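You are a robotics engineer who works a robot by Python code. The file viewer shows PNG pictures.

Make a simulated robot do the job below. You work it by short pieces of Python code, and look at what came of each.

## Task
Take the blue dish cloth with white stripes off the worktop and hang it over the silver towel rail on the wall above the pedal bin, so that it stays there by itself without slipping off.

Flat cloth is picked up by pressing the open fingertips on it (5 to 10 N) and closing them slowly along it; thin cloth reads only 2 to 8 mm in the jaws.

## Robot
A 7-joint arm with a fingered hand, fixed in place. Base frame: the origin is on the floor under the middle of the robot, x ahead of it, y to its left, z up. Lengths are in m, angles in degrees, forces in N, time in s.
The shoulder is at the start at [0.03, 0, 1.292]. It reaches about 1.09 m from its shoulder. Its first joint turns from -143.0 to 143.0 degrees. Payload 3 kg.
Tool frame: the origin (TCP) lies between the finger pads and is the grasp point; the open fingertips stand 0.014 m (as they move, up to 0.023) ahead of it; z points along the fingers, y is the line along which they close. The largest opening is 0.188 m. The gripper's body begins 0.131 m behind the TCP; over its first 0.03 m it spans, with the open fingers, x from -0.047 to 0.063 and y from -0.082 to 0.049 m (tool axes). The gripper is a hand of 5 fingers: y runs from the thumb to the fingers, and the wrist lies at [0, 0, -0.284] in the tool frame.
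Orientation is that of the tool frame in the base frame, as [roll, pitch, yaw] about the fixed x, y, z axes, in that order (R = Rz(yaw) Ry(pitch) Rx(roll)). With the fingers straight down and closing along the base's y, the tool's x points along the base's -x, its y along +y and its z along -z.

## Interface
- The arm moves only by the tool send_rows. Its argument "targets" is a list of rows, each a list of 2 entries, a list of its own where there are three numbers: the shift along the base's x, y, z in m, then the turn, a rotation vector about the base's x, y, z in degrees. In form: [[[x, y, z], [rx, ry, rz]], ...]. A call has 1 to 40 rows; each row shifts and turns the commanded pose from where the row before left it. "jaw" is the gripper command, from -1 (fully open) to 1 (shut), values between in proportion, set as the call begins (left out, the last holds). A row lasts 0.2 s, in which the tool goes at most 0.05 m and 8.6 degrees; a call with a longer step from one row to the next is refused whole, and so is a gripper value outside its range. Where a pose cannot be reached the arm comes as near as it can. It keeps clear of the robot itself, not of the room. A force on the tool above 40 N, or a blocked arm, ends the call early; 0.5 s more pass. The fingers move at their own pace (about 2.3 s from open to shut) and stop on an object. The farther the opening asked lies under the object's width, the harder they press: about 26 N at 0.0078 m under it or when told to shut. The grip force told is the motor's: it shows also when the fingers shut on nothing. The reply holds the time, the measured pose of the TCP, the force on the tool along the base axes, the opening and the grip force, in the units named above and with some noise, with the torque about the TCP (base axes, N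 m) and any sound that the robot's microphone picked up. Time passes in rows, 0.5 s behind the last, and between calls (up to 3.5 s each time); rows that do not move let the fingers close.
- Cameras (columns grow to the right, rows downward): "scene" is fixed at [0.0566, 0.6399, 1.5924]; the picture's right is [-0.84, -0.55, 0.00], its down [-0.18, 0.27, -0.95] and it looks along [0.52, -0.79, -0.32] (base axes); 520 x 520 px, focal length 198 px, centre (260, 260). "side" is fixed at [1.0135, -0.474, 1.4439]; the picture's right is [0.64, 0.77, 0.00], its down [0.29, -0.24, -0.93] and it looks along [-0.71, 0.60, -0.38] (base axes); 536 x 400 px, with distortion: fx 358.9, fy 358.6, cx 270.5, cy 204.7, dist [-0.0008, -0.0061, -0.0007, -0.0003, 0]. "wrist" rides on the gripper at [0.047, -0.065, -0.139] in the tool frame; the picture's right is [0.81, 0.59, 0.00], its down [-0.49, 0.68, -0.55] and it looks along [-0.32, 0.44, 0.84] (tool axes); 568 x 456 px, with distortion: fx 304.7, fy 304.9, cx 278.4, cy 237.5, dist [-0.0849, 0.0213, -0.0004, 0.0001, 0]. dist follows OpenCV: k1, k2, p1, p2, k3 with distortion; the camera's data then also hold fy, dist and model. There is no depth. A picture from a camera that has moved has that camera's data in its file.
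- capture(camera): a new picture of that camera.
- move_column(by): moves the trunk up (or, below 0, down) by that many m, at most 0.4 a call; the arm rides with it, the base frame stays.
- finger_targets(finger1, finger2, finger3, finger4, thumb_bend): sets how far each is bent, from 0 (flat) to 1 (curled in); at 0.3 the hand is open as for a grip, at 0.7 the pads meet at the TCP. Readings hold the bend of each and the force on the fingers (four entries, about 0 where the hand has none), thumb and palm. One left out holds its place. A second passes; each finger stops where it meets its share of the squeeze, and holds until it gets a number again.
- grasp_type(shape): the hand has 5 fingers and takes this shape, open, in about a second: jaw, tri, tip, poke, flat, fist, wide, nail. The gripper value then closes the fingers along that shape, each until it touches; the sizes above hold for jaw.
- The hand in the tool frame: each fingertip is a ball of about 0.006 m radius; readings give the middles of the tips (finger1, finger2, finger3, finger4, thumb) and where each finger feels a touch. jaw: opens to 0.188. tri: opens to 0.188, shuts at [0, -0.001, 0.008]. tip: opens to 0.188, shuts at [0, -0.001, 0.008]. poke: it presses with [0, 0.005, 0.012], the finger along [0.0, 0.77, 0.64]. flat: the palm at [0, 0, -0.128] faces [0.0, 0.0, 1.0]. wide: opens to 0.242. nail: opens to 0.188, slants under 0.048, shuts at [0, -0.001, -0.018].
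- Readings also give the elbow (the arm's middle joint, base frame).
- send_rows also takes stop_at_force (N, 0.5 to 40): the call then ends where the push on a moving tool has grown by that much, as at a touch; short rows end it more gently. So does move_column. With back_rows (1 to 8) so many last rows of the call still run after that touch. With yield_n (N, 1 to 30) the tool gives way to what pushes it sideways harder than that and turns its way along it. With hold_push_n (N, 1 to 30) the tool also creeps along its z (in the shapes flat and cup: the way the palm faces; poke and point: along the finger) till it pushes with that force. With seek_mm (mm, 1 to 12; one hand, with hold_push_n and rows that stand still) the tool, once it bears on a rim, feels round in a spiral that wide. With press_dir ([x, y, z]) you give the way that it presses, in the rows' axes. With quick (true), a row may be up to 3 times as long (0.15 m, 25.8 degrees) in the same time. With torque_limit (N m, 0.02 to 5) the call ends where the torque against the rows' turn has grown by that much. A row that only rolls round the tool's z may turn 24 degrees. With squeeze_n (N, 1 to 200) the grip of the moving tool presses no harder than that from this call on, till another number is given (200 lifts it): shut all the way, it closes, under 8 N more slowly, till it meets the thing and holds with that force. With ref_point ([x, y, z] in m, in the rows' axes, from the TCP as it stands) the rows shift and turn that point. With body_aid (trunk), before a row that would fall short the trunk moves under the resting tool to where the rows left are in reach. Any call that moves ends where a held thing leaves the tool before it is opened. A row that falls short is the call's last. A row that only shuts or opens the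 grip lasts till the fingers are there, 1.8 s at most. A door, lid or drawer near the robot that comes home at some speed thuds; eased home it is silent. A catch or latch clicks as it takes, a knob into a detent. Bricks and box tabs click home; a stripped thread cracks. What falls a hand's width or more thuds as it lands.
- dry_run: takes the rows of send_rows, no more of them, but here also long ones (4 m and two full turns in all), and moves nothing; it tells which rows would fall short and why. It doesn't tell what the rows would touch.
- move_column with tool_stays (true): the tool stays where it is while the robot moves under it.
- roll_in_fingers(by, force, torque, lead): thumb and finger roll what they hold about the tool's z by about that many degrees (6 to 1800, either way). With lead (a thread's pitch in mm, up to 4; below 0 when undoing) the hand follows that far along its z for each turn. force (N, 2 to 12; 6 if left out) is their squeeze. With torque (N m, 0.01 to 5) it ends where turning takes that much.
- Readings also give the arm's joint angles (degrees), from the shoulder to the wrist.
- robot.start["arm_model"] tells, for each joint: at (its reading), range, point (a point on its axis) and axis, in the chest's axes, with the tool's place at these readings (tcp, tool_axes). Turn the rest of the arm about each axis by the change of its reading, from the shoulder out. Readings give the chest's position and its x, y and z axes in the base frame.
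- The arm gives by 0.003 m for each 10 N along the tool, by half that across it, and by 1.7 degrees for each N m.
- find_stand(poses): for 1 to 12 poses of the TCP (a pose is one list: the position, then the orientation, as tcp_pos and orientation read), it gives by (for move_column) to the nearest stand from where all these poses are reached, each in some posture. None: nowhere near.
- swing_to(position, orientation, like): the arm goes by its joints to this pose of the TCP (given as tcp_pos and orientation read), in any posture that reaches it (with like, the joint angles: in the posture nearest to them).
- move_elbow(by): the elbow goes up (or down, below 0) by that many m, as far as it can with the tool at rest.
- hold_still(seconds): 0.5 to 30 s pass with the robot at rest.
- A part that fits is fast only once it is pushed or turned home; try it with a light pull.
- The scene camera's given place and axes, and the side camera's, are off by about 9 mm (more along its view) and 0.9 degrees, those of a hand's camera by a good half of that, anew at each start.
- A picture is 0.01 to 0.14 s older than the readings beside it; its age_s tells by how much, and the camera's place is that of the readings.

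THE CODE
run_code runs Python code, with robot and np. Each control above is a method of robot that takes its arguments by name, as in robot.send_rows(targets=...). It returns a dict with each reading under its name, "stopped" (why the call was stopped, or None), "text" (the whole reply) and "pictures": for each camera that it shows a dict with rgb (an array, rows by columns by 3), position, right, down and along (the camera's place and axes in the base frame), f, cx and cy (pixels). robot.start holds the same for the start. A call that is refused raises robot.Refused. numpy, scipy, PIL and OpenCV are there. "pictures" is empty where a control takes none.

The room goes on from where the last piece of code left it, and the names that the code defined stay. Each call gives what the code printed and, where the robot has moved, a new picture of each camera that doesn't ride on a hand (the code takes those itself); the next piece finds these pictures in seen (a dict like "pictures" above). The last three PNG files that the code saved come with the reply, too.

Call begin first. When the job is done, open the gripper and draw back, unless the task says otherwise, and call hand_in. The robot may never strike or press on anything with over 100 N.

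Request:
begin()

```text
The code runs in /workdir/runs/start0.
clock: 0.0
tcp_pos: [0.3816, 0.3023, 1.357]
orientation: [180.0, 0.0, -179.9]
contact_force: [-0.2, -0.6, -0.3]
moment: [0.01, -0.01, 0.02]
width: 0.1882
grasp_force: 0.1
shape: jaw
bend: [0.3, 0.3, 0.3, 0.3, 0.3]
finger forces: [0.0, 0.0, 0.1, 0.0, 0.0, 0.1]
fingertips: [[0.0944, -0.0308, 0.0078], [0.0592, 0.0813, 0.0079], [-0.059, 0.0811, 0.0084], [-0.0946, -0.0307, 0.0078], [0.0002, -0.0994, 0.0075]]
joint angles: [-34.2, 9.1, -4.7, 16.9, 8.3, 28.3, -52.2]
elbow: [0.2286, 0.1816, 1.738]
trunk travel left (down, up): [-0.4, 0.09]
chest position: [-0.0003, 0.0005, 1.3766]
chest axes: [[1.0, 0.0, 0.0], [0.0, 1.0, 0.0], [0.0, 0.0, 1.0]]
at 0 s; pictures: scene, side
```

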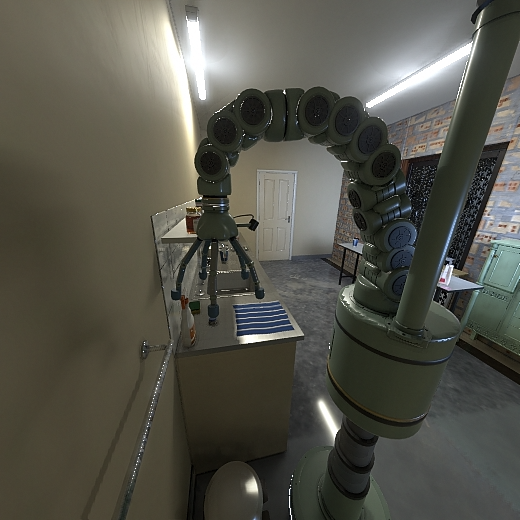

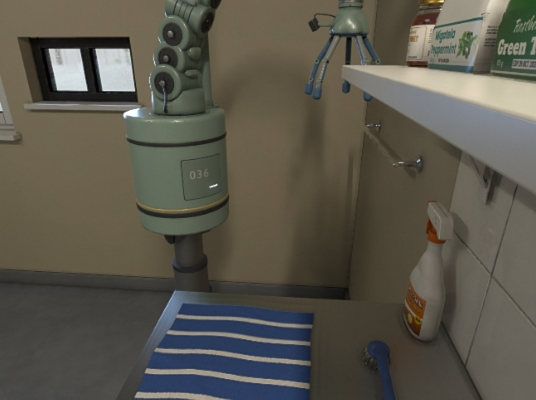

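```python
import cv2, json
from PIL import Image
s=robot.start
print({k:v for k,v in s.items() if k not in('pictures',)})
for k,p in s['pictures'].items():
    print(k,{a:b for a,b in p.items() if a!='rgb'})
w=robot.capture(camera='wrist')
print(w.keys())
p=w['pictures']['wrist']
print({a:b for a,b in p.items() if a!='rgb'})
def save(p,name,sc=2,box=None):
    im=p['rgb']
    if box: im=im[box[1]:box[3],box[0]:box[2]]
    im=cv2.resize(im,None,fx=sc,fy=sc,interpolation=cv2.INTER_CUBIC)
    Image.fromarray(im).save(name)
save(p,'w.png');save(s['pictures']['scene'],'sc.png');save(s['pictures']['side'],'si.png')
```

```text
{'stopped': None, 'text': 'clock: 0.0\ntcp_pos: [0.3816, 0.3023, 1.357]\norientation: [180.0, 0.0, -179.9]\ncontact_force: [-0.2, -0.6, -0.3]\nmoment: [0.01, -0.01, 0.02]\nwidth: 0.1882\ngrasp_force: 0.1\nshape: jaw\nbend: [0.3, 0.3, 0.3, 0.3, 0.3]\nfinger forces: [0.0, 0.0, 0.1, 0.0, 0.0, 0.1]\nfingertips: [[0.0944, -0.0308, 0.0078], [0.0592, 0.0813, 0.0079], [-0.059, 0.0811, 0.0084], [-0.0946, -0.0307, 0.0078], [0.0002, -0.0994, 0.0075]]\njoint angles: [-34.2, 9.1, -4.7, 16.9, 8.3, 28.3, -52.2]\nelbow: [0.2286, 0.1816, 1.738]\ntrunk travel left (down, up): [-0.4, 0.09]\nchest position: [-0.0003, 0.0005, 1.3766]\nchest axes: [[1.0, 0.0, 0.0], [0.0, 1.0, 0.0], [0.0, 0.0, 1.0]]', 'clock': 0.0, 'tcp_pos': [0.3816, 0.3023, 1.357], 'orientation': [180.0, 0.0, -179.9], 'contact_force': [-0.2, -0.6, -0.3], 'moment': [0.01, -0.01, 0.02], 'width': 0.1882, 'grasp_force': 0.1, 'shape': 'jaw', 'bend': [0.3, 0.3, 0.3, 0.3, 0.3], 'finger forces': [0.0, 0.0, 0.1, 0.0, 0.0, 0.1], 'fingertips': [[0.0944, -0.0308, 0.0078], [0.0592, 0.0813, 0.0079], [-0.059, 0.0811, 0.0084], [-0.0946, -0.0307, 0.0078], [0.0002, -0.0994, 0.0075]], 'joint angles': [-34.2, 9.1, -4.7, 16.9,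 8.3, 28.3, -52.2], 'elbow': [0.2286, 0.1816, 1.738], 'trunk travel left (down, up)': [-0.4, 0.09], 'chest position': [-0.0003, 0.0005, 1.3766], 'chest axes': [[1.0, 0.0, 0.0], [0.0, 1.0, 0.0], [0.0, 0.0, 1.0]], 'arm_model': {'at': [-34.25, 9.07, -4.68, 16.9, 8.35, 28.31, -52.19], 'range': [[-141.0, 141.0], [-24.0, 37.0], [-36.0, 36.0], [-17.0, 37.0], [-164.0, 164.0], [-39.0, 39.0], [-172.0, 172.0]], 'point': [[0.03, 0.0, -0.085], [0.0535, 0.016, 0.1175], [0.0964, 0.0512, 0.2251], [0.227, 0.1809, 0.3622], [0.2747, 0.2179, 0.3568], [0.3817, 0.301, 0.2651], [0.3817, 0.301, 0.2051]], 'axis': [[0.0, 0.0, -1.0], [-1.6883, 2.4798, 0.0], [1.4705, 1.0011, -0.9141], [-2.4669, 3.0951, -0.5785], [0.7869, 0.6107, -0.0883], [-1.8393, 2.3701, 0.0], [0.0, 0.0, -1.0]], 'slides': [False, False, False, False, False, False, False], 'tcp': [0.3817, 0.301, -0.0187], 'tool_axes': [[-1.0, -0.0001, 0.0], [-0.0001, 1.0, 0.0], [0.0, 0.0, -1.0]]}}
scene {'position': array([0.0566, 0.6399, 1.5924]), 'right': array([-0.8359, -0.5488,  0.    ]), 'down': array([-0.1783,  0.2715, -0.9458]), 'along': array([ 0.5191, -0.7906, -0.3248]), 'f': 197.7, 'cx': 260.0, 'cy': 260.0, 'age_s': 0.109}
wrist {'position': array([0.3347, 0.2366, 1.4966]), 'right': array([-0.8091,  0.5877,  0.0011]), 'down': array([0.4933, 0.678 , 0.5449]), 'along': array([ 0.3195,  0.4414, -0.8385]), 'f': 304.7, 'cx': 278.4, 'cy': 237.5, 'fy': 304.9, 'dist': array([-0.0849,  0.0213, -0.0004,  0.0001,  0.    ]), 'model': 'radial', 'age_s': 0.036}
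side {'position': array([ 1.0135, -0.474 ,  1.4439]), 'right': array([0.6432, 0.7657, 0.    ]), 'down': array([ 0.2882, -0.2421, -0.9265]), 'along': array([-0.7094,  0.5959, -0.3764]), 'f': 358.9, 'cx': 270.5, 'cy': 204.7, 'fy': 358.6, 'dist': array([-0.0008, -0.0061, -0.0007, -0.0003,  0.    ]), 'model': 'radial', 'age_s': 0.121}
dict_keys(['stopped', 'text', 'taken', 'pictures'])
{'position': array([0.3347, 0.2366, 1.4966]), 'right': array([-0.8091,  0.5877,  0.0011]), 'down': array([0.4933, 0.678 , 0.5449]), 'along': array([ 0.3195,  0.4414, -0.8385]), 'f': 304.7, 'cx': 278.4, 'cy': 237.5, 'fy': 304.9, 'dist': array([-0.0849,  0.0213, -0.0004,  0.0001,  0.    ]), 'model': 'radial', 'age_s': 0.036}
at 0 s; pictures: w.png, sc.png, si.png
```

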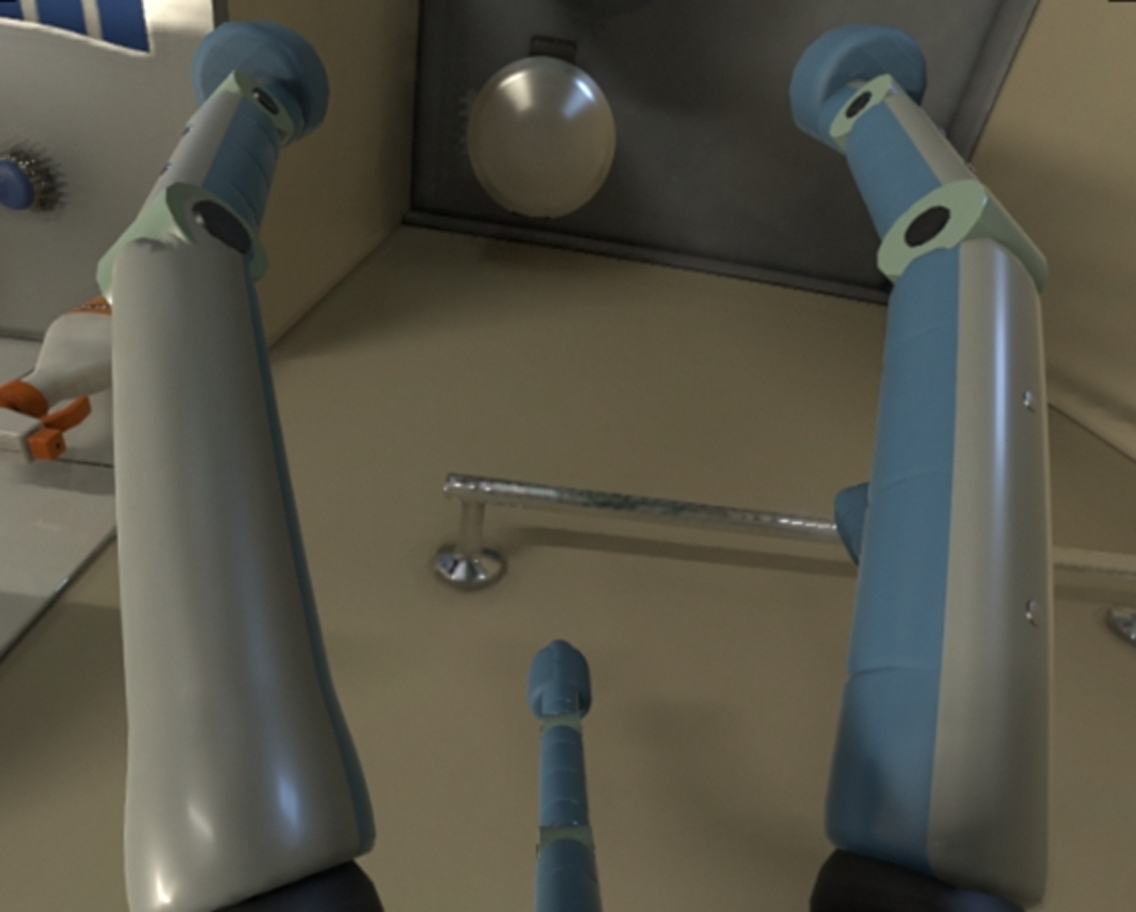

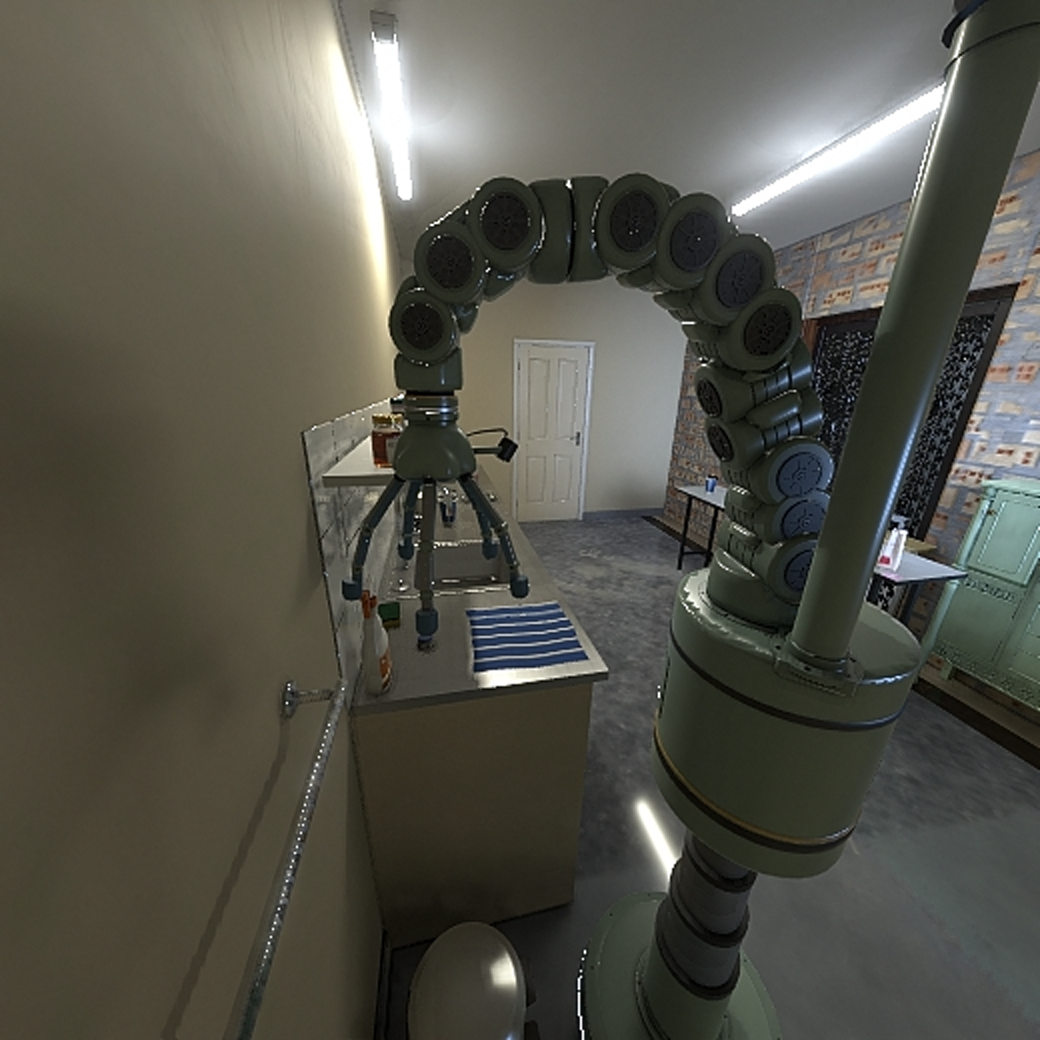

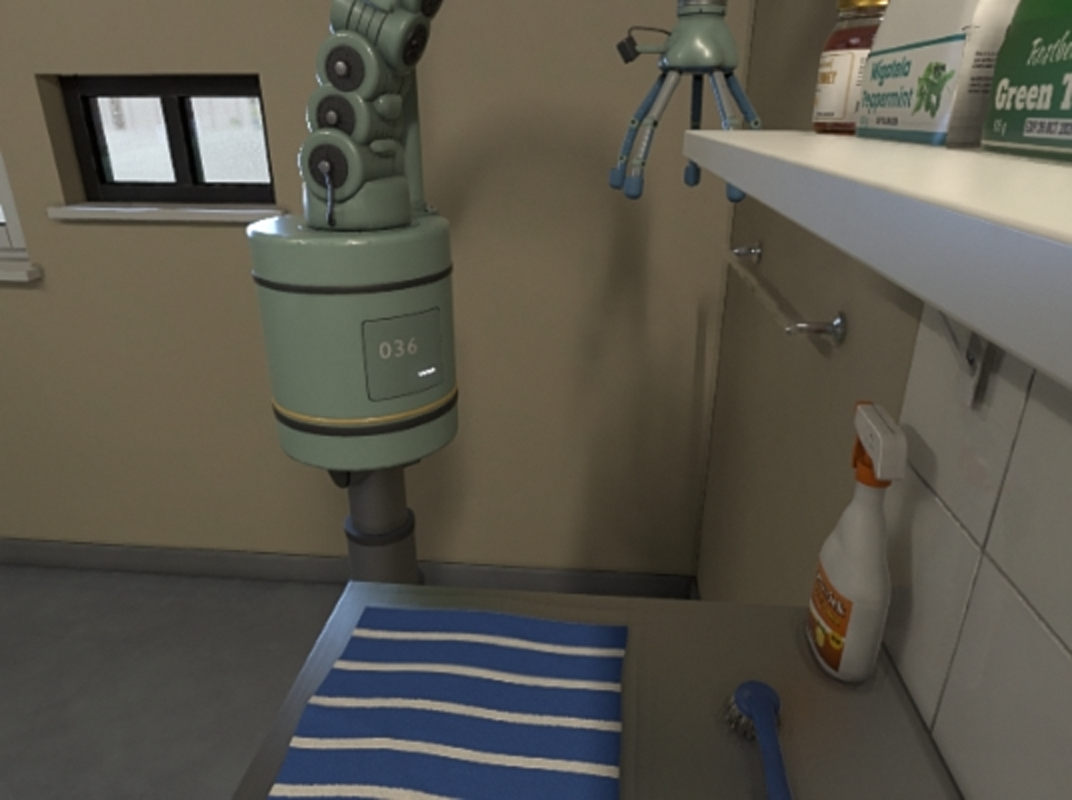

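```python
from scipy.spatial.transform import Rotation as Rot
def ray(p,u,v):
    K=np.array([[p['f'],0,p['cx']],[0,p.get('fy',p['f']),p['cy']],[0,0,1]])
    d=p.get('dist',np.zeros(5))
    n=cv2.undistortPoints(np.array([[[u,v]]],float),K,np.array(d,float))[0,0]
    r=n[0]*np.array(p['right'])+n[1]*np.array(p['down'])+np.array(p['along'])
    return np.array(p['position']),r/np.linalg.norm(r)
def tri(*obs):
    A=np.zeros((3,3));b=np.zeros(3);R=[ray(*o) for o in obs]
    for o,d in R:
        M=np.eye(3)-np.outer(d,d);A+=M;b+=M@o
    x=np.linalg.solve(A,b)
    return x,[round(float(np.linalg.norm(np.cross(x-o,d))),4) for o,d in R]
def onz(p,u,v,z):
    o,d=ray(p,u,v);return o+d*(z-o[2])/d[2]
def proj(p,X):
    X=np.atleast_2d(np.array(X,float))-np.array(p['position'])
    C=np.stack([X@np.array(p['right']),X@np.array(p['down']),X@np.array(p['along'])],1)
    K=np.array([[p['f'],0,p['cx']],[0,p.get('fy',p['f']),p['cy']],[0,0,1]])
    return cv2.projectPoints(C,np.zeros(3),np.zeros(3),K,np.array(p.get('dist',np.zeros(5)),float))[0][:,0]
np.set_printoptions(precision=4,suppress=True)
SC=s['pictures']['scene'];SI=s['pictures']['side'];W0=p
print('railend',tri((SC,171.5,343),(SI,394,165),(W0,224,243.5)))
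print('mount',tri((SC,144.5,349.5),(SI,419,164),(W0,234,283)))
print('mount2',tri((SI,377.5,126.5),(W0,566,312)))
print('c1',tri((SC,236.5,336),(SI,314,313),(W0,75,25.5)))
print('c2',tri((SC,293.5,329.5),(SI,183,303.5)))
print('ctr corner',tri((SC,304,336),(SI,175,290.5)))
print('brush',tri((SC,213.5,322),(SI,377,349),(W0,8,90)))
print('shelf corner',tri((SC,162,238),(SI,342,65)))
for z in(0.88,0.9,0.92):
    print(z,[onz(SC,*q,z) for q in [(236.5,336),(293.5,329.5),(278.5,301),(233.5,304.5)]])
```

```text
railend (array([0.5197, 0.3813, 1.1774]), [0.013, 0.0075, 0.0092])
mount (array([0.5561, 0.4408, 1.1778]), [0.0121, 0.0056, 0.0103])
mount2 (array([0.1727, 0.7863, 1.1884]), [0.007, 0.007])
c1 (array([0.5852, 0.0204, 0.9197]), [0.0152, 0.0067, 0.0088])
c2 (array([ 0.3741, -0.184 ,  0.918 ]), [0.013, 0.013])
ctr corner (array([ 0.3116, -0.1732,  0.9137]), [0.0135, 0.0135])
brush (array([0.7488, 0.0154, 0.9387]), [0.0161, 0.0058, 0.0125])
shelf corner (array([0.2721, 0.4795, 1.4818]), [0.0645, 0.0645])
0.88 [array([ 0.6257, -0.0028,  0.88  ]), array([ 0.3978, -0.2143,  0.88  ]), array([ 0.6089, -0.4345,  0.88  ]), array([ 0.8396, -0.2292,  0.88  ])]
0.9 [array([0.6097, 0.0153, 0.9   ]), array([ 0.3882, -0.1904,  0.9   ]), array([ 0.5934, -0.4043,  0.9   ]), array([ 0.8177, -0.2048,  0.9   ])]
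0.92 [array([0.5937, 0.0333, 0.92  ]), array([ 0.3786, -0.1664,  0.92  ]), array([ 0.5779, -0.3742,  0.92  ]), array([ 0.7957, -0.1804,  0.92  ])]
at 0 s; pictures: none, as the robot has not moved
```

```python
last=robot.start
def RR(o): return Rot.from_euler('xyz',o,degrees=True)
cmdP=np.array(last['tcp_pos']);cmdR=RR(last['orientation'])
def brief(r):
    print({k:r.get(k) for k in('stopped','clock','tcp_pos','orientation','contact_force','width','grasp_force','joint angles','elbow','finger forces')})
def rows_to(P,R=None,v=0.03,w=6.0,P0=None,R0=None):
    P0=np.array(last['tcp_pos']) if P0 is None else P0
    R0=RR(last['orientation']) if R0 is None else R0
    R=R0 if R is None else R
    d=np.array(P)-P0; rv=(R*R0.inv()).as_rotvec(degrees=True)
    n=int(max(1,np.ceil(np.linalg.norm(d)/v),np.ceil(np.linalg.norm(rv)/w)))
    return [[list(map(float,d/n)),list(map(float,rv/n))] for _ in range(n)]
def go(P,R=None,v=0.03,w=6.0,**kw):
    global last
    rows=rows_to(P,R,v,w)
    for i in range(0,len(rows),40):
        last=robot.send_rows(targets=rows[i:i+40],**kw)
        if last['stopped']: break
    brief(last);return last
def cap(c='wrist'):
    return robot.capture(camera=c)['pictures'][c]
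N=np.array([0.67,0.742,0]);N/=np.linalg.norm(N);T=np.array([-N[1],N[0],0]);Z=np.array([0,0,1.])
def P(n,t,z): return n*N+t*T+z*Z
def ntz(x): x=np.array(x);return np.array([x@N,x@T,x[2]])
print(robot.dry_run(targets=rows_to(P(0.38,-0.05,1.357)))['text'])
go(P(0.38,-0.05,1.357))
W1=cap();save(W1,'w.png')
print(last['text'])
```

```text
every row is in reach
fingertips at the last pose, as now bent (base frame): [[0.197, 0.216, 1.35], [0.233, 0.328, 1.35], [0.351, 0.328, 1.35], [0.387, 0.216, 1.35], [0.292, 0.147, 1.35]]
{'stopped': None, 'clock': 1.4, 'tcp_pos': [0.2908, 0.2475, 1.3589], 'orientation': [179.9, 0.1, -179.9], 'contact_force': [-0.1, -0.7, 0.0], 'width': 0.1882, 'grasp_force': 0.1, 'joint angles': [-38.6, 2.4, -5.0, 24.7, 10.3, 24.7, -53.0], 'elbow': [0.1431, 0.1377, 1.7688], 'finger forces': [0.0, 0.1, 0.0, 0.1, 0.0, 0.0]}
clock: 1.4
tcp_pos: [0.2908, 0.2475, 1.3589]
orientation: [179.9, 0.1, -179.9]
contact_force: [-0.1, -0.7, 0.0]
moment: [-0.01, 0.01, 0.01]
width: 0.1882
grasp_force: 0.1
shape: jaw
bend: [0.3, 0.3, 0.3, 0.3, 0.3]
finger forces: [0.0, 0.1, 0.0, 0.1, 0.0, 0.0]
fingertips: [[0.0944, -0.0308, 0.0078], [0.0592, 0.0813, 0.0079], [-0.059, 0.0811, 0.0084], [-0.0946, -0.0307, 0.0078], [0.0002, -0.0994, 0.0075]]
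joint angles: [-38.6, 2.4, -5.0, 24.7, 10.3, 24.7, -53.0]
elbow: [0.1431, 0.1377, 1.7688]
joints allow a turn about the tool's z of: [30.0, -150.0]
trunk travel left (down, up): [-0.4, 0.09]
chest position: [0.0001, 0.0009, 1.3766]
chest axes: [[1.0, 0.0, -0.0003], [0.0, 1.0, -0.0003], [0.0003, 0.0003, 1.0]]
at 1 s; pictures: scene, side, w.png
```

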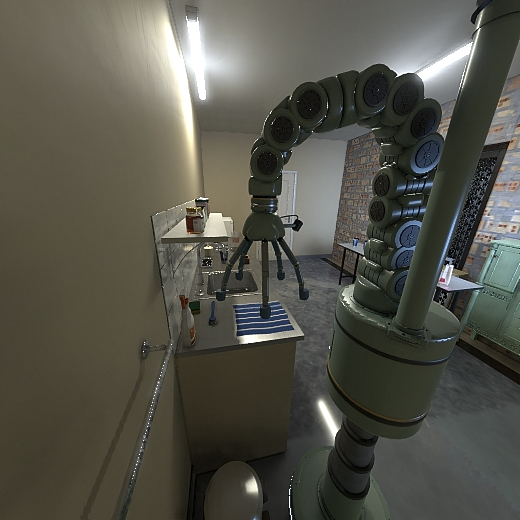

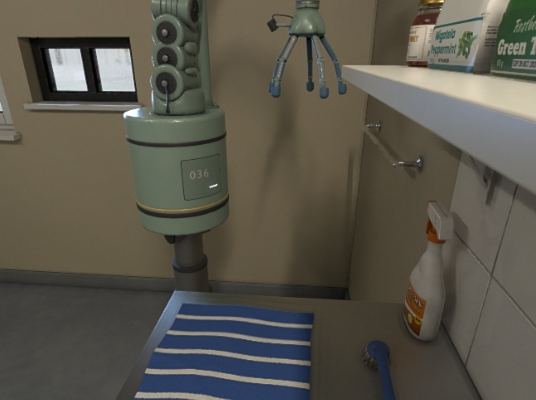

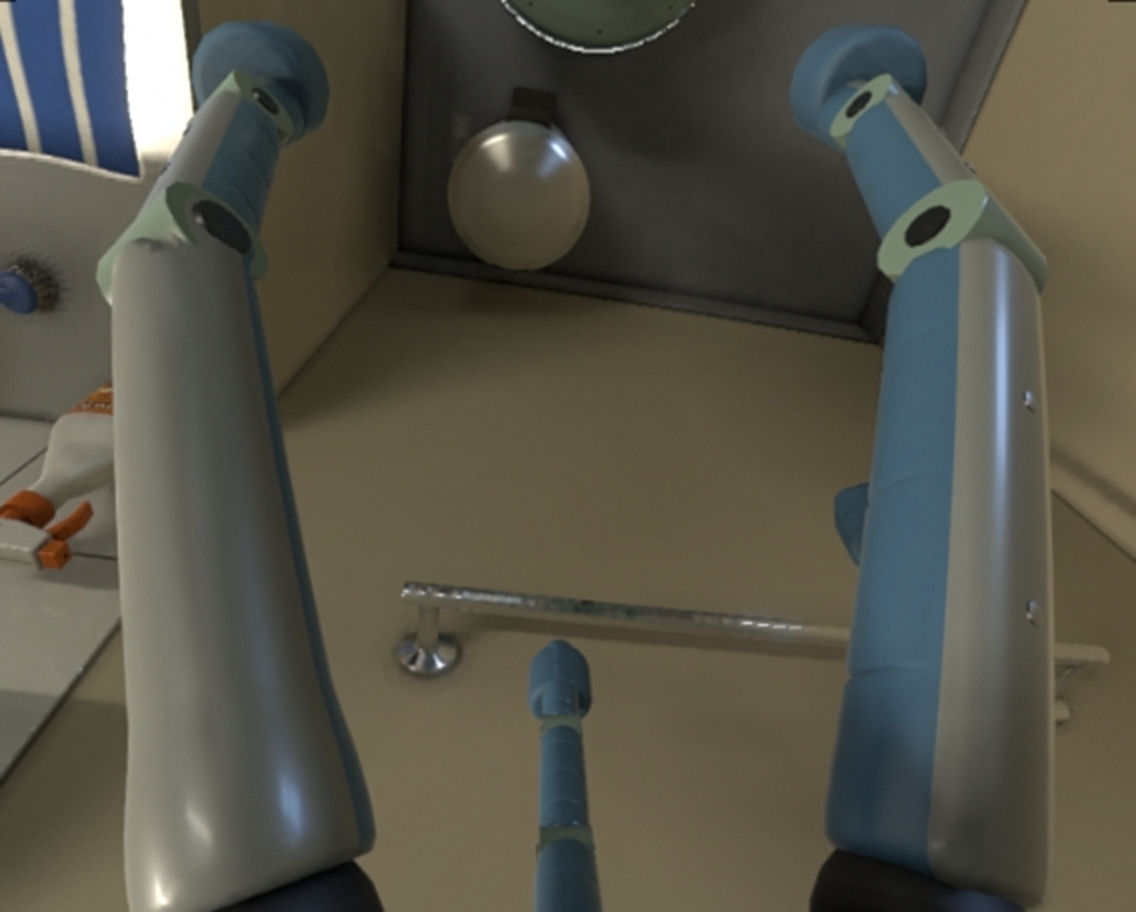

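```python
go(P(0.40,0.12,1.30)); robot.hold_still(seconds=0.5)
W2=cap();save(W2,'w2.png')
go(P(0.40,0.28,1.33)); robot.hold_still(seconds=0.5)
W3=cap();save(W3,'w3.png')
```

```text
{'stopped': None, 'clock': 3.2, 'tcp_pos': [0.1797, 0.3783, 1.2999], 'orientation': [-179.9, 0.1, -179.9], 'contact_force': [0.3, -0.3, -0.2], 'width': 0.1882, 'grasp_force': 0.2, 'joint angles': [-62.8, 6.2, -6.1, 24.0, 12.6, 21.8, -28.5], 'elbow': [0.0965, 0.2298, 1.7298], 'finger forces': [0.0, 0.1, 0.1, 0.0, 0.0, 0.0]}
{'stopped': "stopped in row 6: the arm was blocked (arm near the robot's body); the commanded pose is now the measured one", 'clock': 7.4, 'tcp_pos': [0.1036, 0.4413, 1.3177], 'orientation': [-179.6, -0.2, -180.0], 'contact_force': [-0.1, -0.1, -0.3], 'width': 0.1882, 'grasp_force': 0.0, 'joint angles': [-120.9, 4.6, 30.2, 15.8, -57.4, 30.1, 7.9], 'elbow': [0.1353, 0.2457, 1.6843], 'finger forces': [0.1, 0.0, 0.0, 0.0, 0.1, 0.0]}
at 8 s; pictures: scene, side, w2.png, w3.png
```

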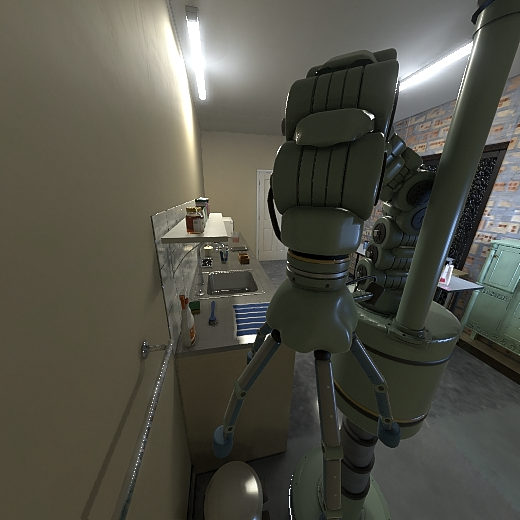

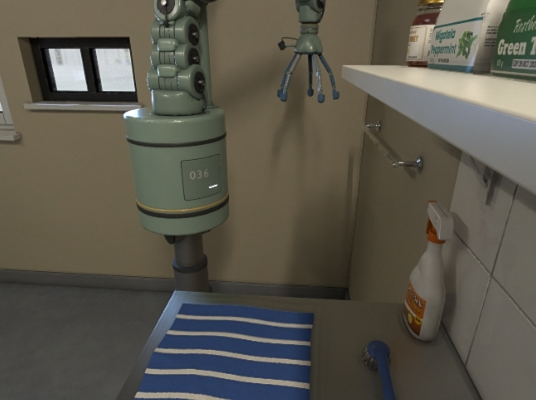

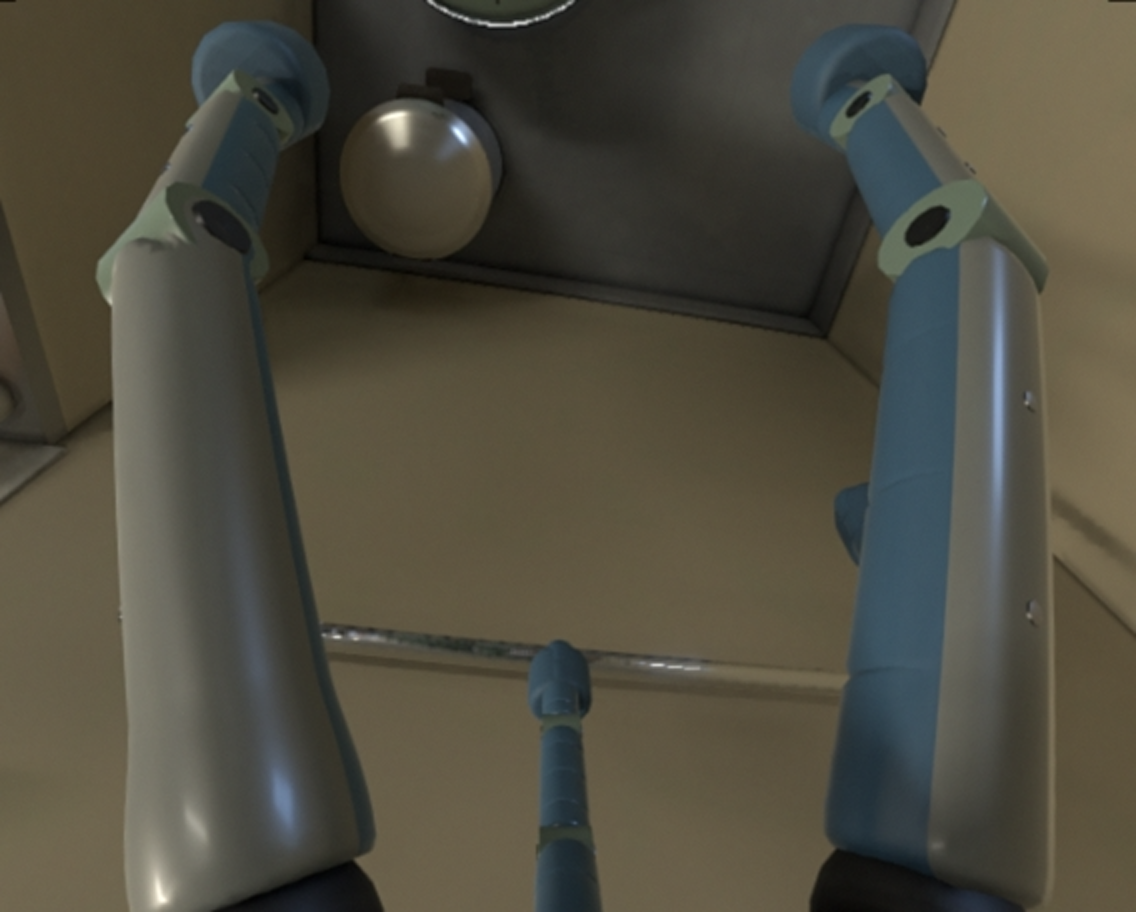

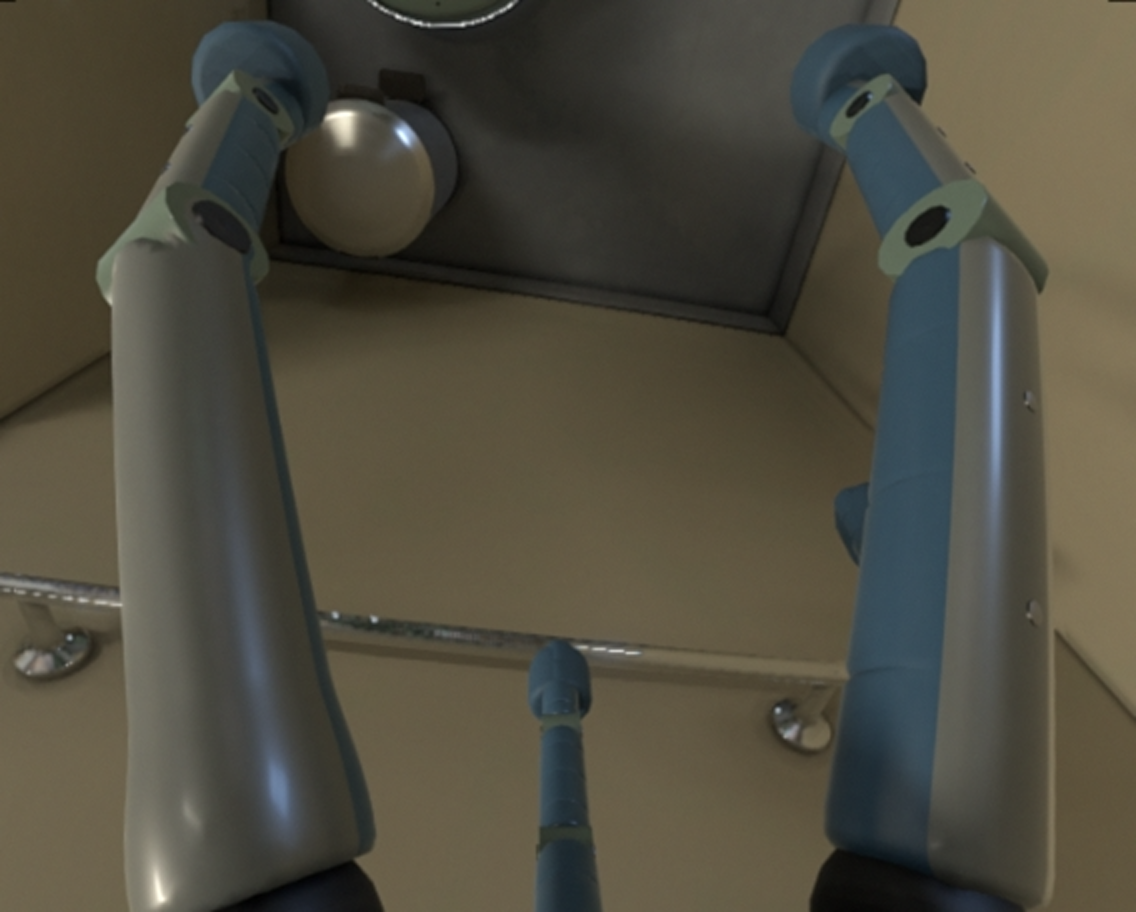

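```python
h=lambda p,u,v:(p,(u+.5)/2-.5,(v+.5)/2-.5)
m1=tri(h(W0,468,566),h(W1,428,654),h(W3,53,655));print(m1,ntz(m1[0]))
m2=tri(h(W1,1047,711),h(W3,802,727),h(W0,1135,627));print(m2,ntz(m2[0]))
e1=tri(h(W0,448,487),h(W1,404,593));print(e1,ntz(e1[0]))
# rail line fit from image points
from scipy.optimize import least_squares
obs=[h(W0,460,487),h(W0,650,506),h(W0,830,526),h(W1,415,593),h(W1,640,612),h(W1,845,635),h(W1,1100,656),h(W2,330,634),h(W2,500,649),h(W2,700,668),h(W2,840,683),h(W3,5,585),h(W3,115,597),h(W3,325,620),h(W3,500,638),h(W3,700,659),h(W3,840,673),h(SC,338,700),h(SC,300,840),h(SC,255,1000)]
def res(x,obs):
    a=P(x[0],0,x[2]);d=T+x[1]*N;d/=np.linalg.norm(d);out=[]
    for o in obs:
        c,r=ray(*o);nn=np.cross(d,r);nn/=np.linalg.norm(nn);out.append((c-a)@nn)
    return out
for ob in (obs,obs[:-3]):
    f=least_squares(res,[.63,0,1.18],args=(ob,));print(f.x,np.round(f.fun,4))
print(robot.dry_run(targets=rows_to(P(0.40,0.05,1.33)))['text'])
```

```text
(array([0.5531, 0.4313, 1.1738]), [0.0003, 0.0016, 0.0019]) [ 0.6908 -0.1214  1.1738]
(array([0.1525, 0.8382, 1.1625]), [0.0042, 0.002, 0.0062]) [0.7244 0.4486 1.1625]
(array([0.5215, 0.3725, 1.1713]), [0.0011, 0.0011]) [ 0.626  -0.1375  1.1713]
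[0.6577 0.0383 1.1435] [ 0.0064  0.0089  0.0097  0.0001  0.0044  0.0017  0.0026 -0.0025  0.
  0.     -0.0026 -0.0047 -0.0033 -0.0013 -0.0005 -0.002  -0.0039 -0.006
 -0.004  -0.004 ]
[0.6259 0.0342 1.1742] [-0.0016  0.0002  0.0005 -0.0001  0.0034  0.0004  0.0006  0.0004  0.0023
  0.002  -0.0006 -0.0024 -0.0013  0.0001  0.0005 -0.0012 -0.0032]
every row is in reach
fingertips at the last pose, as now bent (base frame): [[0.137, 0.3, 1.322], [0.173, 0.412, 1.321], [0.291, 0.411, 1.321], [0.327, 0.299, 1.321], [0.232, 0.231, 1.322]]
at 8 s; pictures: scene, side
```

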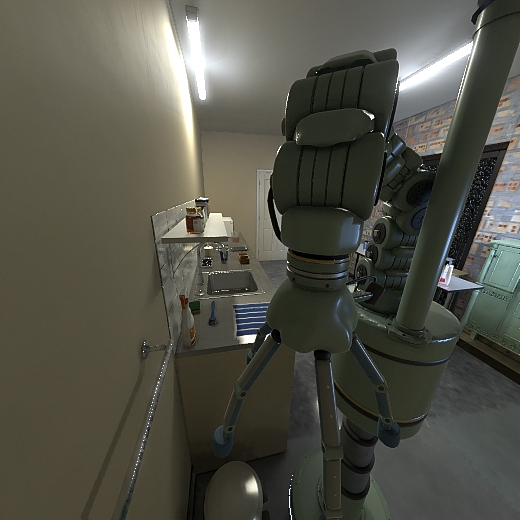

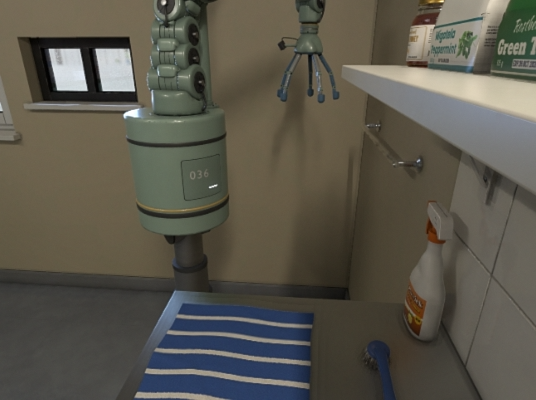

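```python
T=T+0.034*N;T/=np.linalg.norm(T);N=np.array([T[1],-T[0],0]);print(N,T)
for q in(m1,m2,e1):print(ntz(q[0]))
go(P(0.42,0.03,1.34))
print(ntz(last['tcp_pos']))
print(robot.dry_run(targets=rows_to(P(0.36,-0.25,1.34)))['text'])
```

```text
[0.695 0.719 0.   ] [-0.719  0.695  0.   ]
[ 0.6945 -0.0979  1.1738]
[0.7087 0.4729 1.1625]
[ 0.6303 -0.1161  1.1713]
{'stopped': None, 'clock': 9.9, 'tcp_pos': [0.2713, 0.3217, 1.3404], 'orientation': [-179.6, -0.3, -180.0], 'contact_force': [-0.3, 0.3, 0.3], 'width': 0.1882, 'grasp_force': 0.0, 'joint angles': [-88.2, 1.6, 29.0, 19.5, -57.6, 30.6, -12.0], 'elbow': [0.2301, 0.1265, 1.7005], 'finger forces': [0.1, 0.0, 0.1, 0.1, 0.0, 0.1]}
[0.4199 0.0285 1.3404]
every row is in reach
fingertips at the last pose, as now bent (base frame): [[0.335, 0.055, 1.332], [0.371, 0.167, 1.331], [0.489, 0.167, 1.331], [0.525, 0.055, 1.332], [0.43, -0.014, 1.332]]
at 10 s; pictures: scene, side
```

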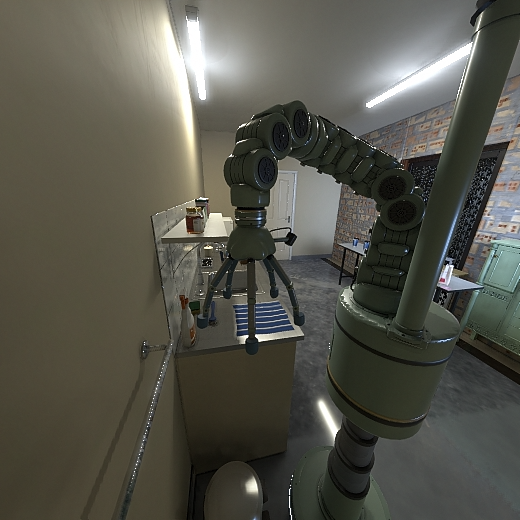

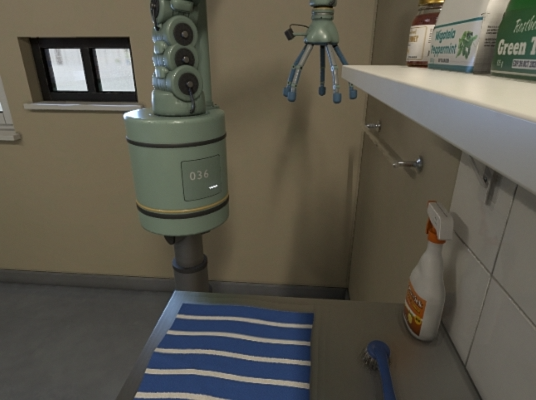

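```python
am=s['arm_model'];AT=np.array(am['at']);PT=np.array(am['point']);AX=np.array(am['axis'])
def fk(q,chest=(0,0,1.3766)):
    R=np.eye(3);t=np.zeros(3);pts=[]
    for i in range(7):
        pts.append(R@PT[i]+t)
        Ri=Rot.from_rotvec(AX[i]*np.radians(q[i]-AT[i])).as_matrix()
        t=R@(PT[i]-Ri@PT[i])+t;R=R@Ri
    return R@np.array(am['tcp'])+t+chest,R@np.array(am['tool_axes']).T,np.array(pts)+chest
print(fk(last['joint angles'])[0],last['tcp_pos'])
print(fk([-38.6, 2.4, -5.0, 24.7, 10.3, 24.7, -53.0])[0])
a=np.array(last['joint angles']);b=np.array([-38.6, 2.4, -5.0, 24.7, 10.3, 24.7, -53.0])
for u in np.linspace(0,1,6):
    x,R,pts=fk(a+(b-a)*u);print(ntz(x),R[:,2])
x=tri((SC,228,237.5),(SI,342.5,66));print('shelf corner',x,ntz(x[0]))
save(seen['scene'],'sc.png',5,(140,180,320,360))
```

```text
[0.247  0.3407 1.3585] [0.2713, 0.3217, 1.3404]
[0.2739 0.2409 1.3886]
[0.4167 0.0592 1.3585] [-0.0028 -0.0029 -1.    ]
[0.4143 0.0383 1.3913] [ 0.0083  0.0354 -0.9993]
[0.4029 0.0203 1.4098] [ 0.0151  0.0445 -0.9989]
[0.3881 0.0047 1.4144] [ 0.014   0.0348 -0.9993]
[ 0.3741 -0.0106  1.4066] [ 0.0069  0.0174 -0.9998]
[ 0.3636 -0.0296  1.3886] [ 0.0007  0.0002 -1.    ]
shelf corner (array([0.5468, 0.1014, 1.4326]), [0.0043, 0.0043]) [ 0.453  -0.3227  1.4326]
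at 10 s; pictures: sc.png
```

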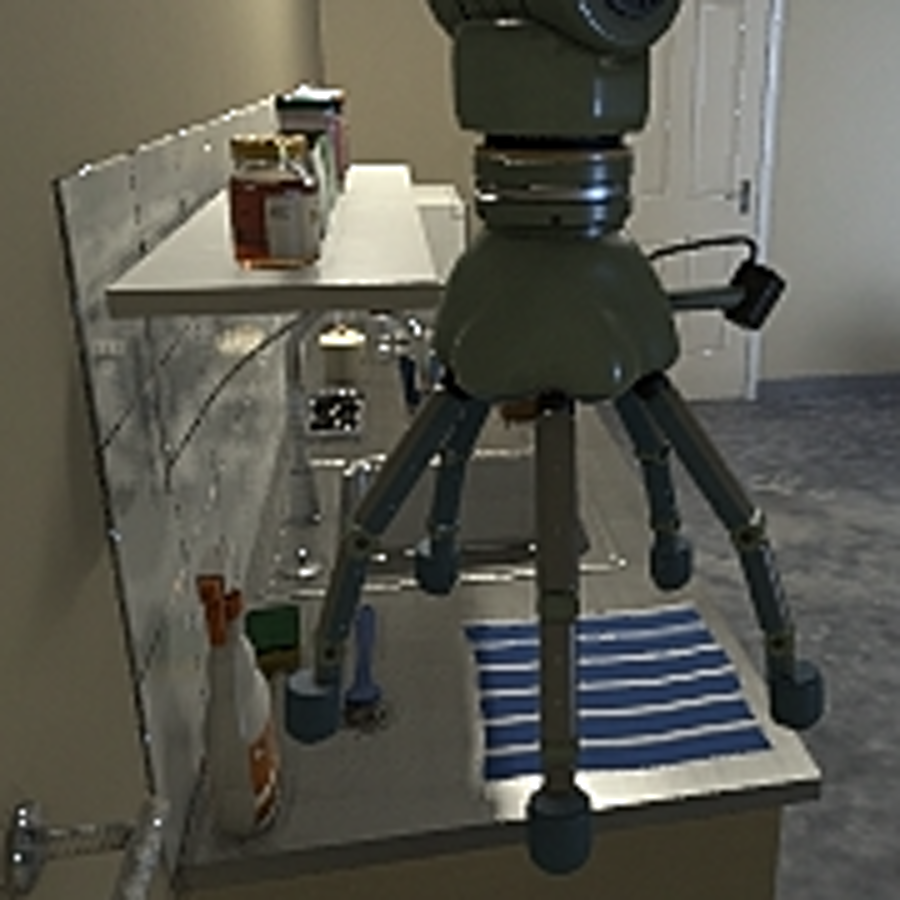

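```python
last=robot.swing_to(position=[0.2908,0.2475,1.3589],orientation=[180,0,180],like=list(b));brief(last)
D=RR([180,0,180])
way=[P(0.30,-0.2,1.33),P(0.24,-0.40,1.25),P(0.20,-0.52,1.2)]
rows=[];p0=np.array(last['tcp_pos'])
for q in way:
    rows+=rows_to(q,P0=p0);p0=q
print(len(rows),robot.dry_run(targets=rows)['text'])
```

```text
{'stopped': None, 'clock': 12.7, 'tcp_pos': [0.2917, 0.2485, 1.3587], 'orientation': [179.9, -0.1, -180.0], 'contact_force': [-1.0, -0.1, 0.6], 'width': 0.1882, 'grasp_force': 0.0, 'joint angles': [-39.5, 2.5, -4.0, 24.5, 8.3, 24.8, -51.7], 'elbow': [0.1481, 0.1327, 1.77], 'finger forces': [0.1, 0.0, 0.1, 0.0, 0.0, 0.1]}
20 every row is in reach
fingertips at the last pose, as now bent (base frame): [[0.418, -0.249, 1.192], [0.454, -0.137, 1.192], [0.572, -0.137, 1.192], [0.608, -0.249, 1.192], [0.513, -0.318, 1.192]]
at 13 s; pictures: scene, side
```

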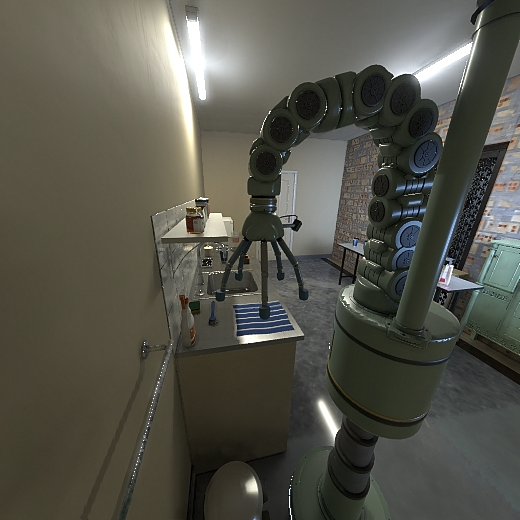

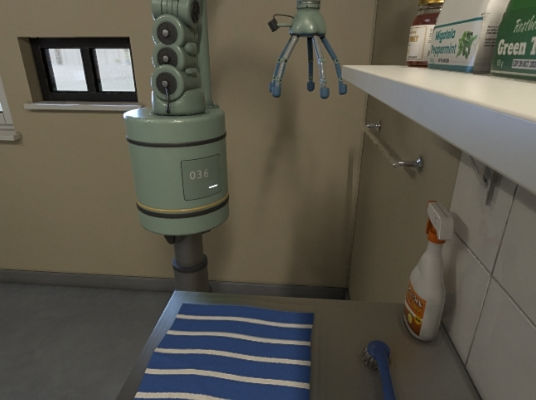

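```python
last=robot.send_rows(targets=rows);brief(last);print(last['text'])
robot.hold_still(seconds=0.5)
W4=cap();save(W4,'w4.png')
```

```text
{'stopped': None, 'clock': 17.1, 'tcp_pos': [0.5128, -0.2211, 1.201], 'orientation': [179.8, -0.1, -180.0], 'contact_force': [0.5, -0.5, 0.4], 'width': 0.1882, 'grasp_force': 0.2, 'joint angles': [2.2, 15.8, 17.8, 14.5, -24.5, 23.6, -111.4], 'elbow': [0.3475, -0.1556, 1.6201], 'finger forces': [0.1, 0.0, 0.1, 0.1, 0.0, 0.1]}
clock: 17.1
tcp_pos: [0.5128, -0.2211, 1.201]
orientation: [179.8, -0.1, -180.0]
contact_force: [0.5, -0.5, 0.4]
moment: [-0.04, 0.0, 0.03]
width: 0.1882
grasp_force: 0.2
shape: jaw
bend: [0.3, 0.3, 0.3, 0.3, 0.3]
finger forces: [0.1, 0.0, 0.1, 0.1, 0.0, 0.1]
fingertips: [[0.0944, -0.0308, 0.0078], [0.0592, 0.0813, 0.0079], [-0.059, 0.0811, 0.0084], [-0.0946, -0.0307, 0.0078], [0.0002, -0.0994, 0.0075]]
joint angles: [2.2, 15.8, 17.8, 14.5, -24.5, 23.6, -111.4]
elbow: [0.3475, -0.1556, 1.6201]
joints allow a turn about the tool's z of: [280.0, -60.0]
trunk travel left (down, up): [-0.399, 0.091]
chest position: [0.0006, 0.0004, 1.3758]
chest axes: [[1.0, 0.0, 0.0002], [0.0, 1.0, -0.0003], [-0.0002, 0.0003, 1.0]]
stops so far: 1
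at 18 s; pictures: scene, side, w4.png
```

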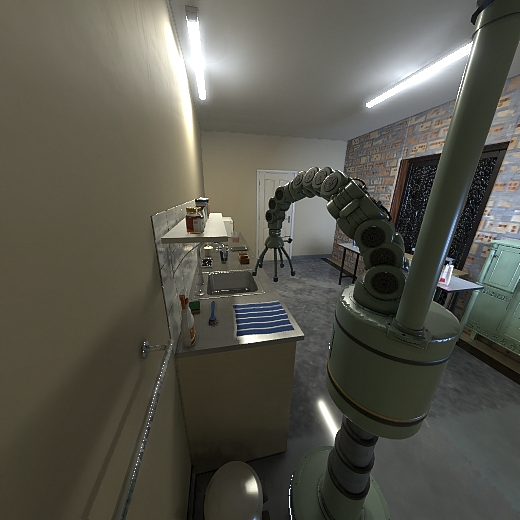

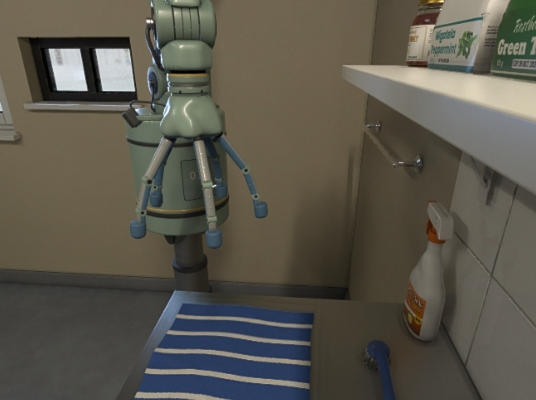

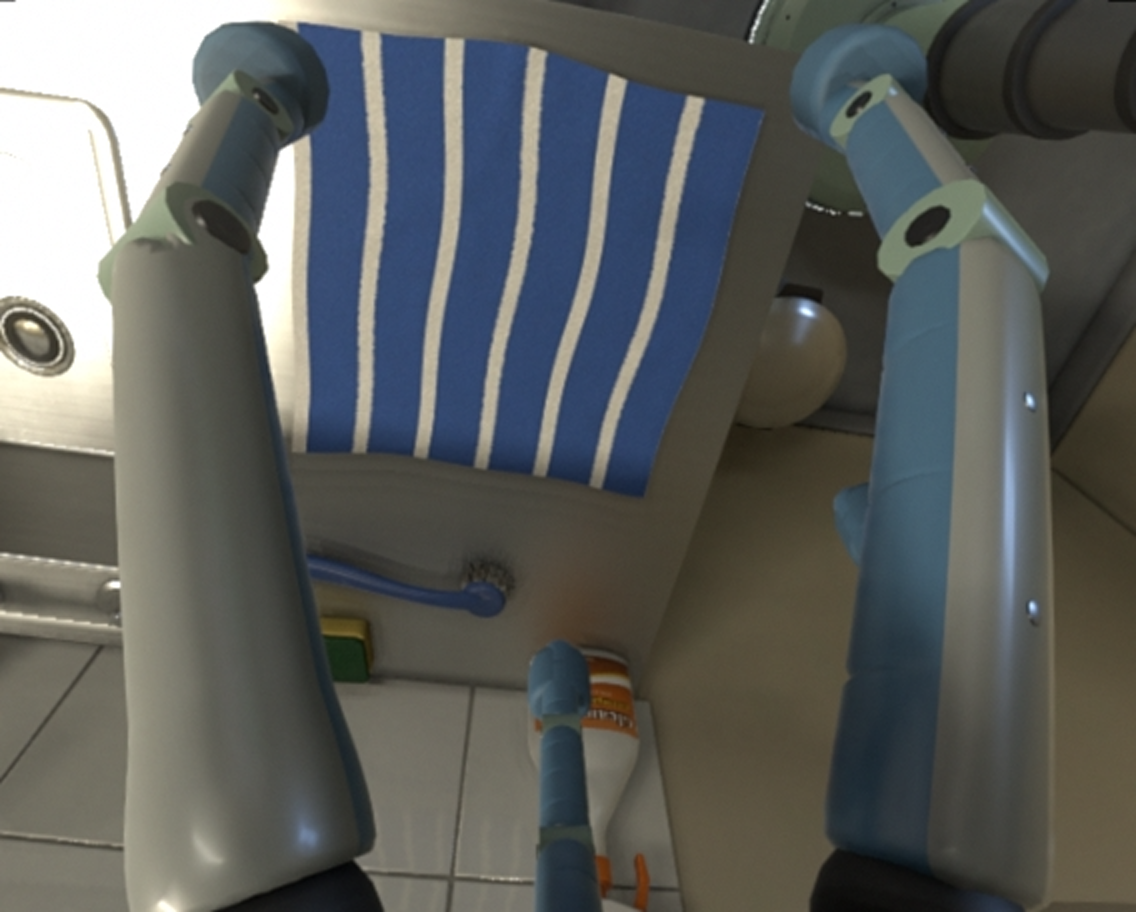

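```python
x=tri(h(W4,644,496),h(W1,139,176),h(W0,149,51));print(x,ntz(x[0]))
x=tri(h(W4,597,487),h(W1,91,163),h(W0,94,36));print(x,ntz(x[0]))
x=tri(h(W4,644,496),(SI,314,313));print(x,ntz(x[0]))
for z in (0.90,0.91,0.92):
    print(z,[ntz(onz(*h(W4,*q),z)) for q in [(644,496),(764,113),(280,21),(292,451),(817,170),(645,690)]])
print(ntz(onz(*h(W4,487,597),0.94)),ntz(onz(*h(W4,310,565),0.92)),ntz(onz(*h(W4,590,650),0.95)))
```

```text
(array([0.5867, 0.0056, 0.9063]), [0.0036, 0.0031, 0.001]) [ 0.4118 -0.418   0.9063]
(array([ 0.613 , -0.0282,  0.9089]), [0.0029, 0.002, 0.0011]) [ 0.4057 -0.4603  0.9089]
(array([0.5824, 0.0046, 0.9208]), [0.009, 0.009]) [ 0.4081 -0.4155  0.9208]
0.9 [array([ 0.4122, -0.415 ,  0.9   ]), array([ 0.1113, -0.4023,  0.9   ]), array([ 0.1033, -0.7042,  0.9   ]), array([ 0.409 , -0.7198,  0.9   ]), array([ 0.1379, -0.357 ,  0.9   ]), array([ 0.674 , -0.3543,  0.9   ])]
0.91 [array([ 0.4055, -0.4177,  0.91  ]), array([ 0.1115, -0.4053,  0.91  ]), array([ 0.1037, -0.7003,  0.91  ]), array([ 0.4024, -0.7155,  0.91  ]), array([ 0.1375, -0.361 ,  0.91  ]), array([ 0.6613, -0.3584,  0.91  ])]
0.92 [array([ 0.3988, -0.4204,  0.92  ]), array([ 0.1117, -0.4083,  0.92  ]), array([ 0.1041, -0.6964,  0.92  ]), array([ 0.3957, -0.7113,  0.92  ]), array([ 0.1371, -0.3651,  0.92  ]), array([ 0.6487, -0.3625,  0.92  ])]
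[ 0.5139 -0.5413  0.94  ] [ 0.5182 -0.7067  0.92  ] [ 0.5592 -0.4398  0.95  ]
at 18 s; pictures: none, as the robot has not moved
```

```python
def Rax(y,z):
    y=np.array(y,float);z=np.array(z,float);return Rot.from_matrix(np.stack([np.cross(y,z),y,z],1))
RP=Rax(-T,-Z)
def RH(th):
    c,s_=np.cos(np.radians(th)),np.sin(np.radians(th));return Rax(N*c+Z*s_,N*s_-Z*c)
def path(way,v=0.03,w=6.0):
    rows=[];p0=np.array(last['tcp_pos']);r0=RR(last['orientation'])
    for q,r in way:
        r=r0 if r is None else r
        rows+=rows_to(q,r,v,w,P0=p0,R0=r0);p0=q;r0=r
    return rows
def dry(way,v=0.06,w=12):
    rows=path(way,v,w);print(len(rows),robot.dry_run(targets=rows)['text'])
dry([(P(0.26,-0.45,1.08),RP),(P(0.26,-0.45,0.90),RP),(P(0.26,-0.45,1.3),RP),(P(0.36,-0.2,1.4),RH(0)),(P(0.5,0.1,1.5),RH(35)),(P(0.67,0.1,1.5),RH(35)),(P(0.67,0.1,1.3),RH(35)),(P(0.53,0.1,1.2),RH(35)),(P(0.57,0.1,1.08),RH(35))],v=0.08,w=20)
dry([(P(0.26,-0.45,1.08),RP)])
```

```text
36 would fall short: row 34 (row 34: the arm would meet the robot's body; short by 0.036 m and 0.0 degrees; another posture of the arm reaches the last pose; with body_aid the robot looks for a place from which the rows are in reach)
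fingertips at the last pose, as now bent (base frame): [[0.242, 0.532, 1.055], [0.332, 0.574, 1.119], [0.416, 0.491, 1.119], [0.378, 0.4, 1.055], [0.271, 0.426, 1.015]]
12 every row is in reach
fingertips at the last pose, as now bent (base frame): [[0.548, -0.034, 1.071], [0.603, -0.137, 1.071], [0.521, -0.222, 1.071], [0.416, -0.17, 1.071], [0.432, -0.054, 1.071]]
at 18 s; pictures: scene, side
```

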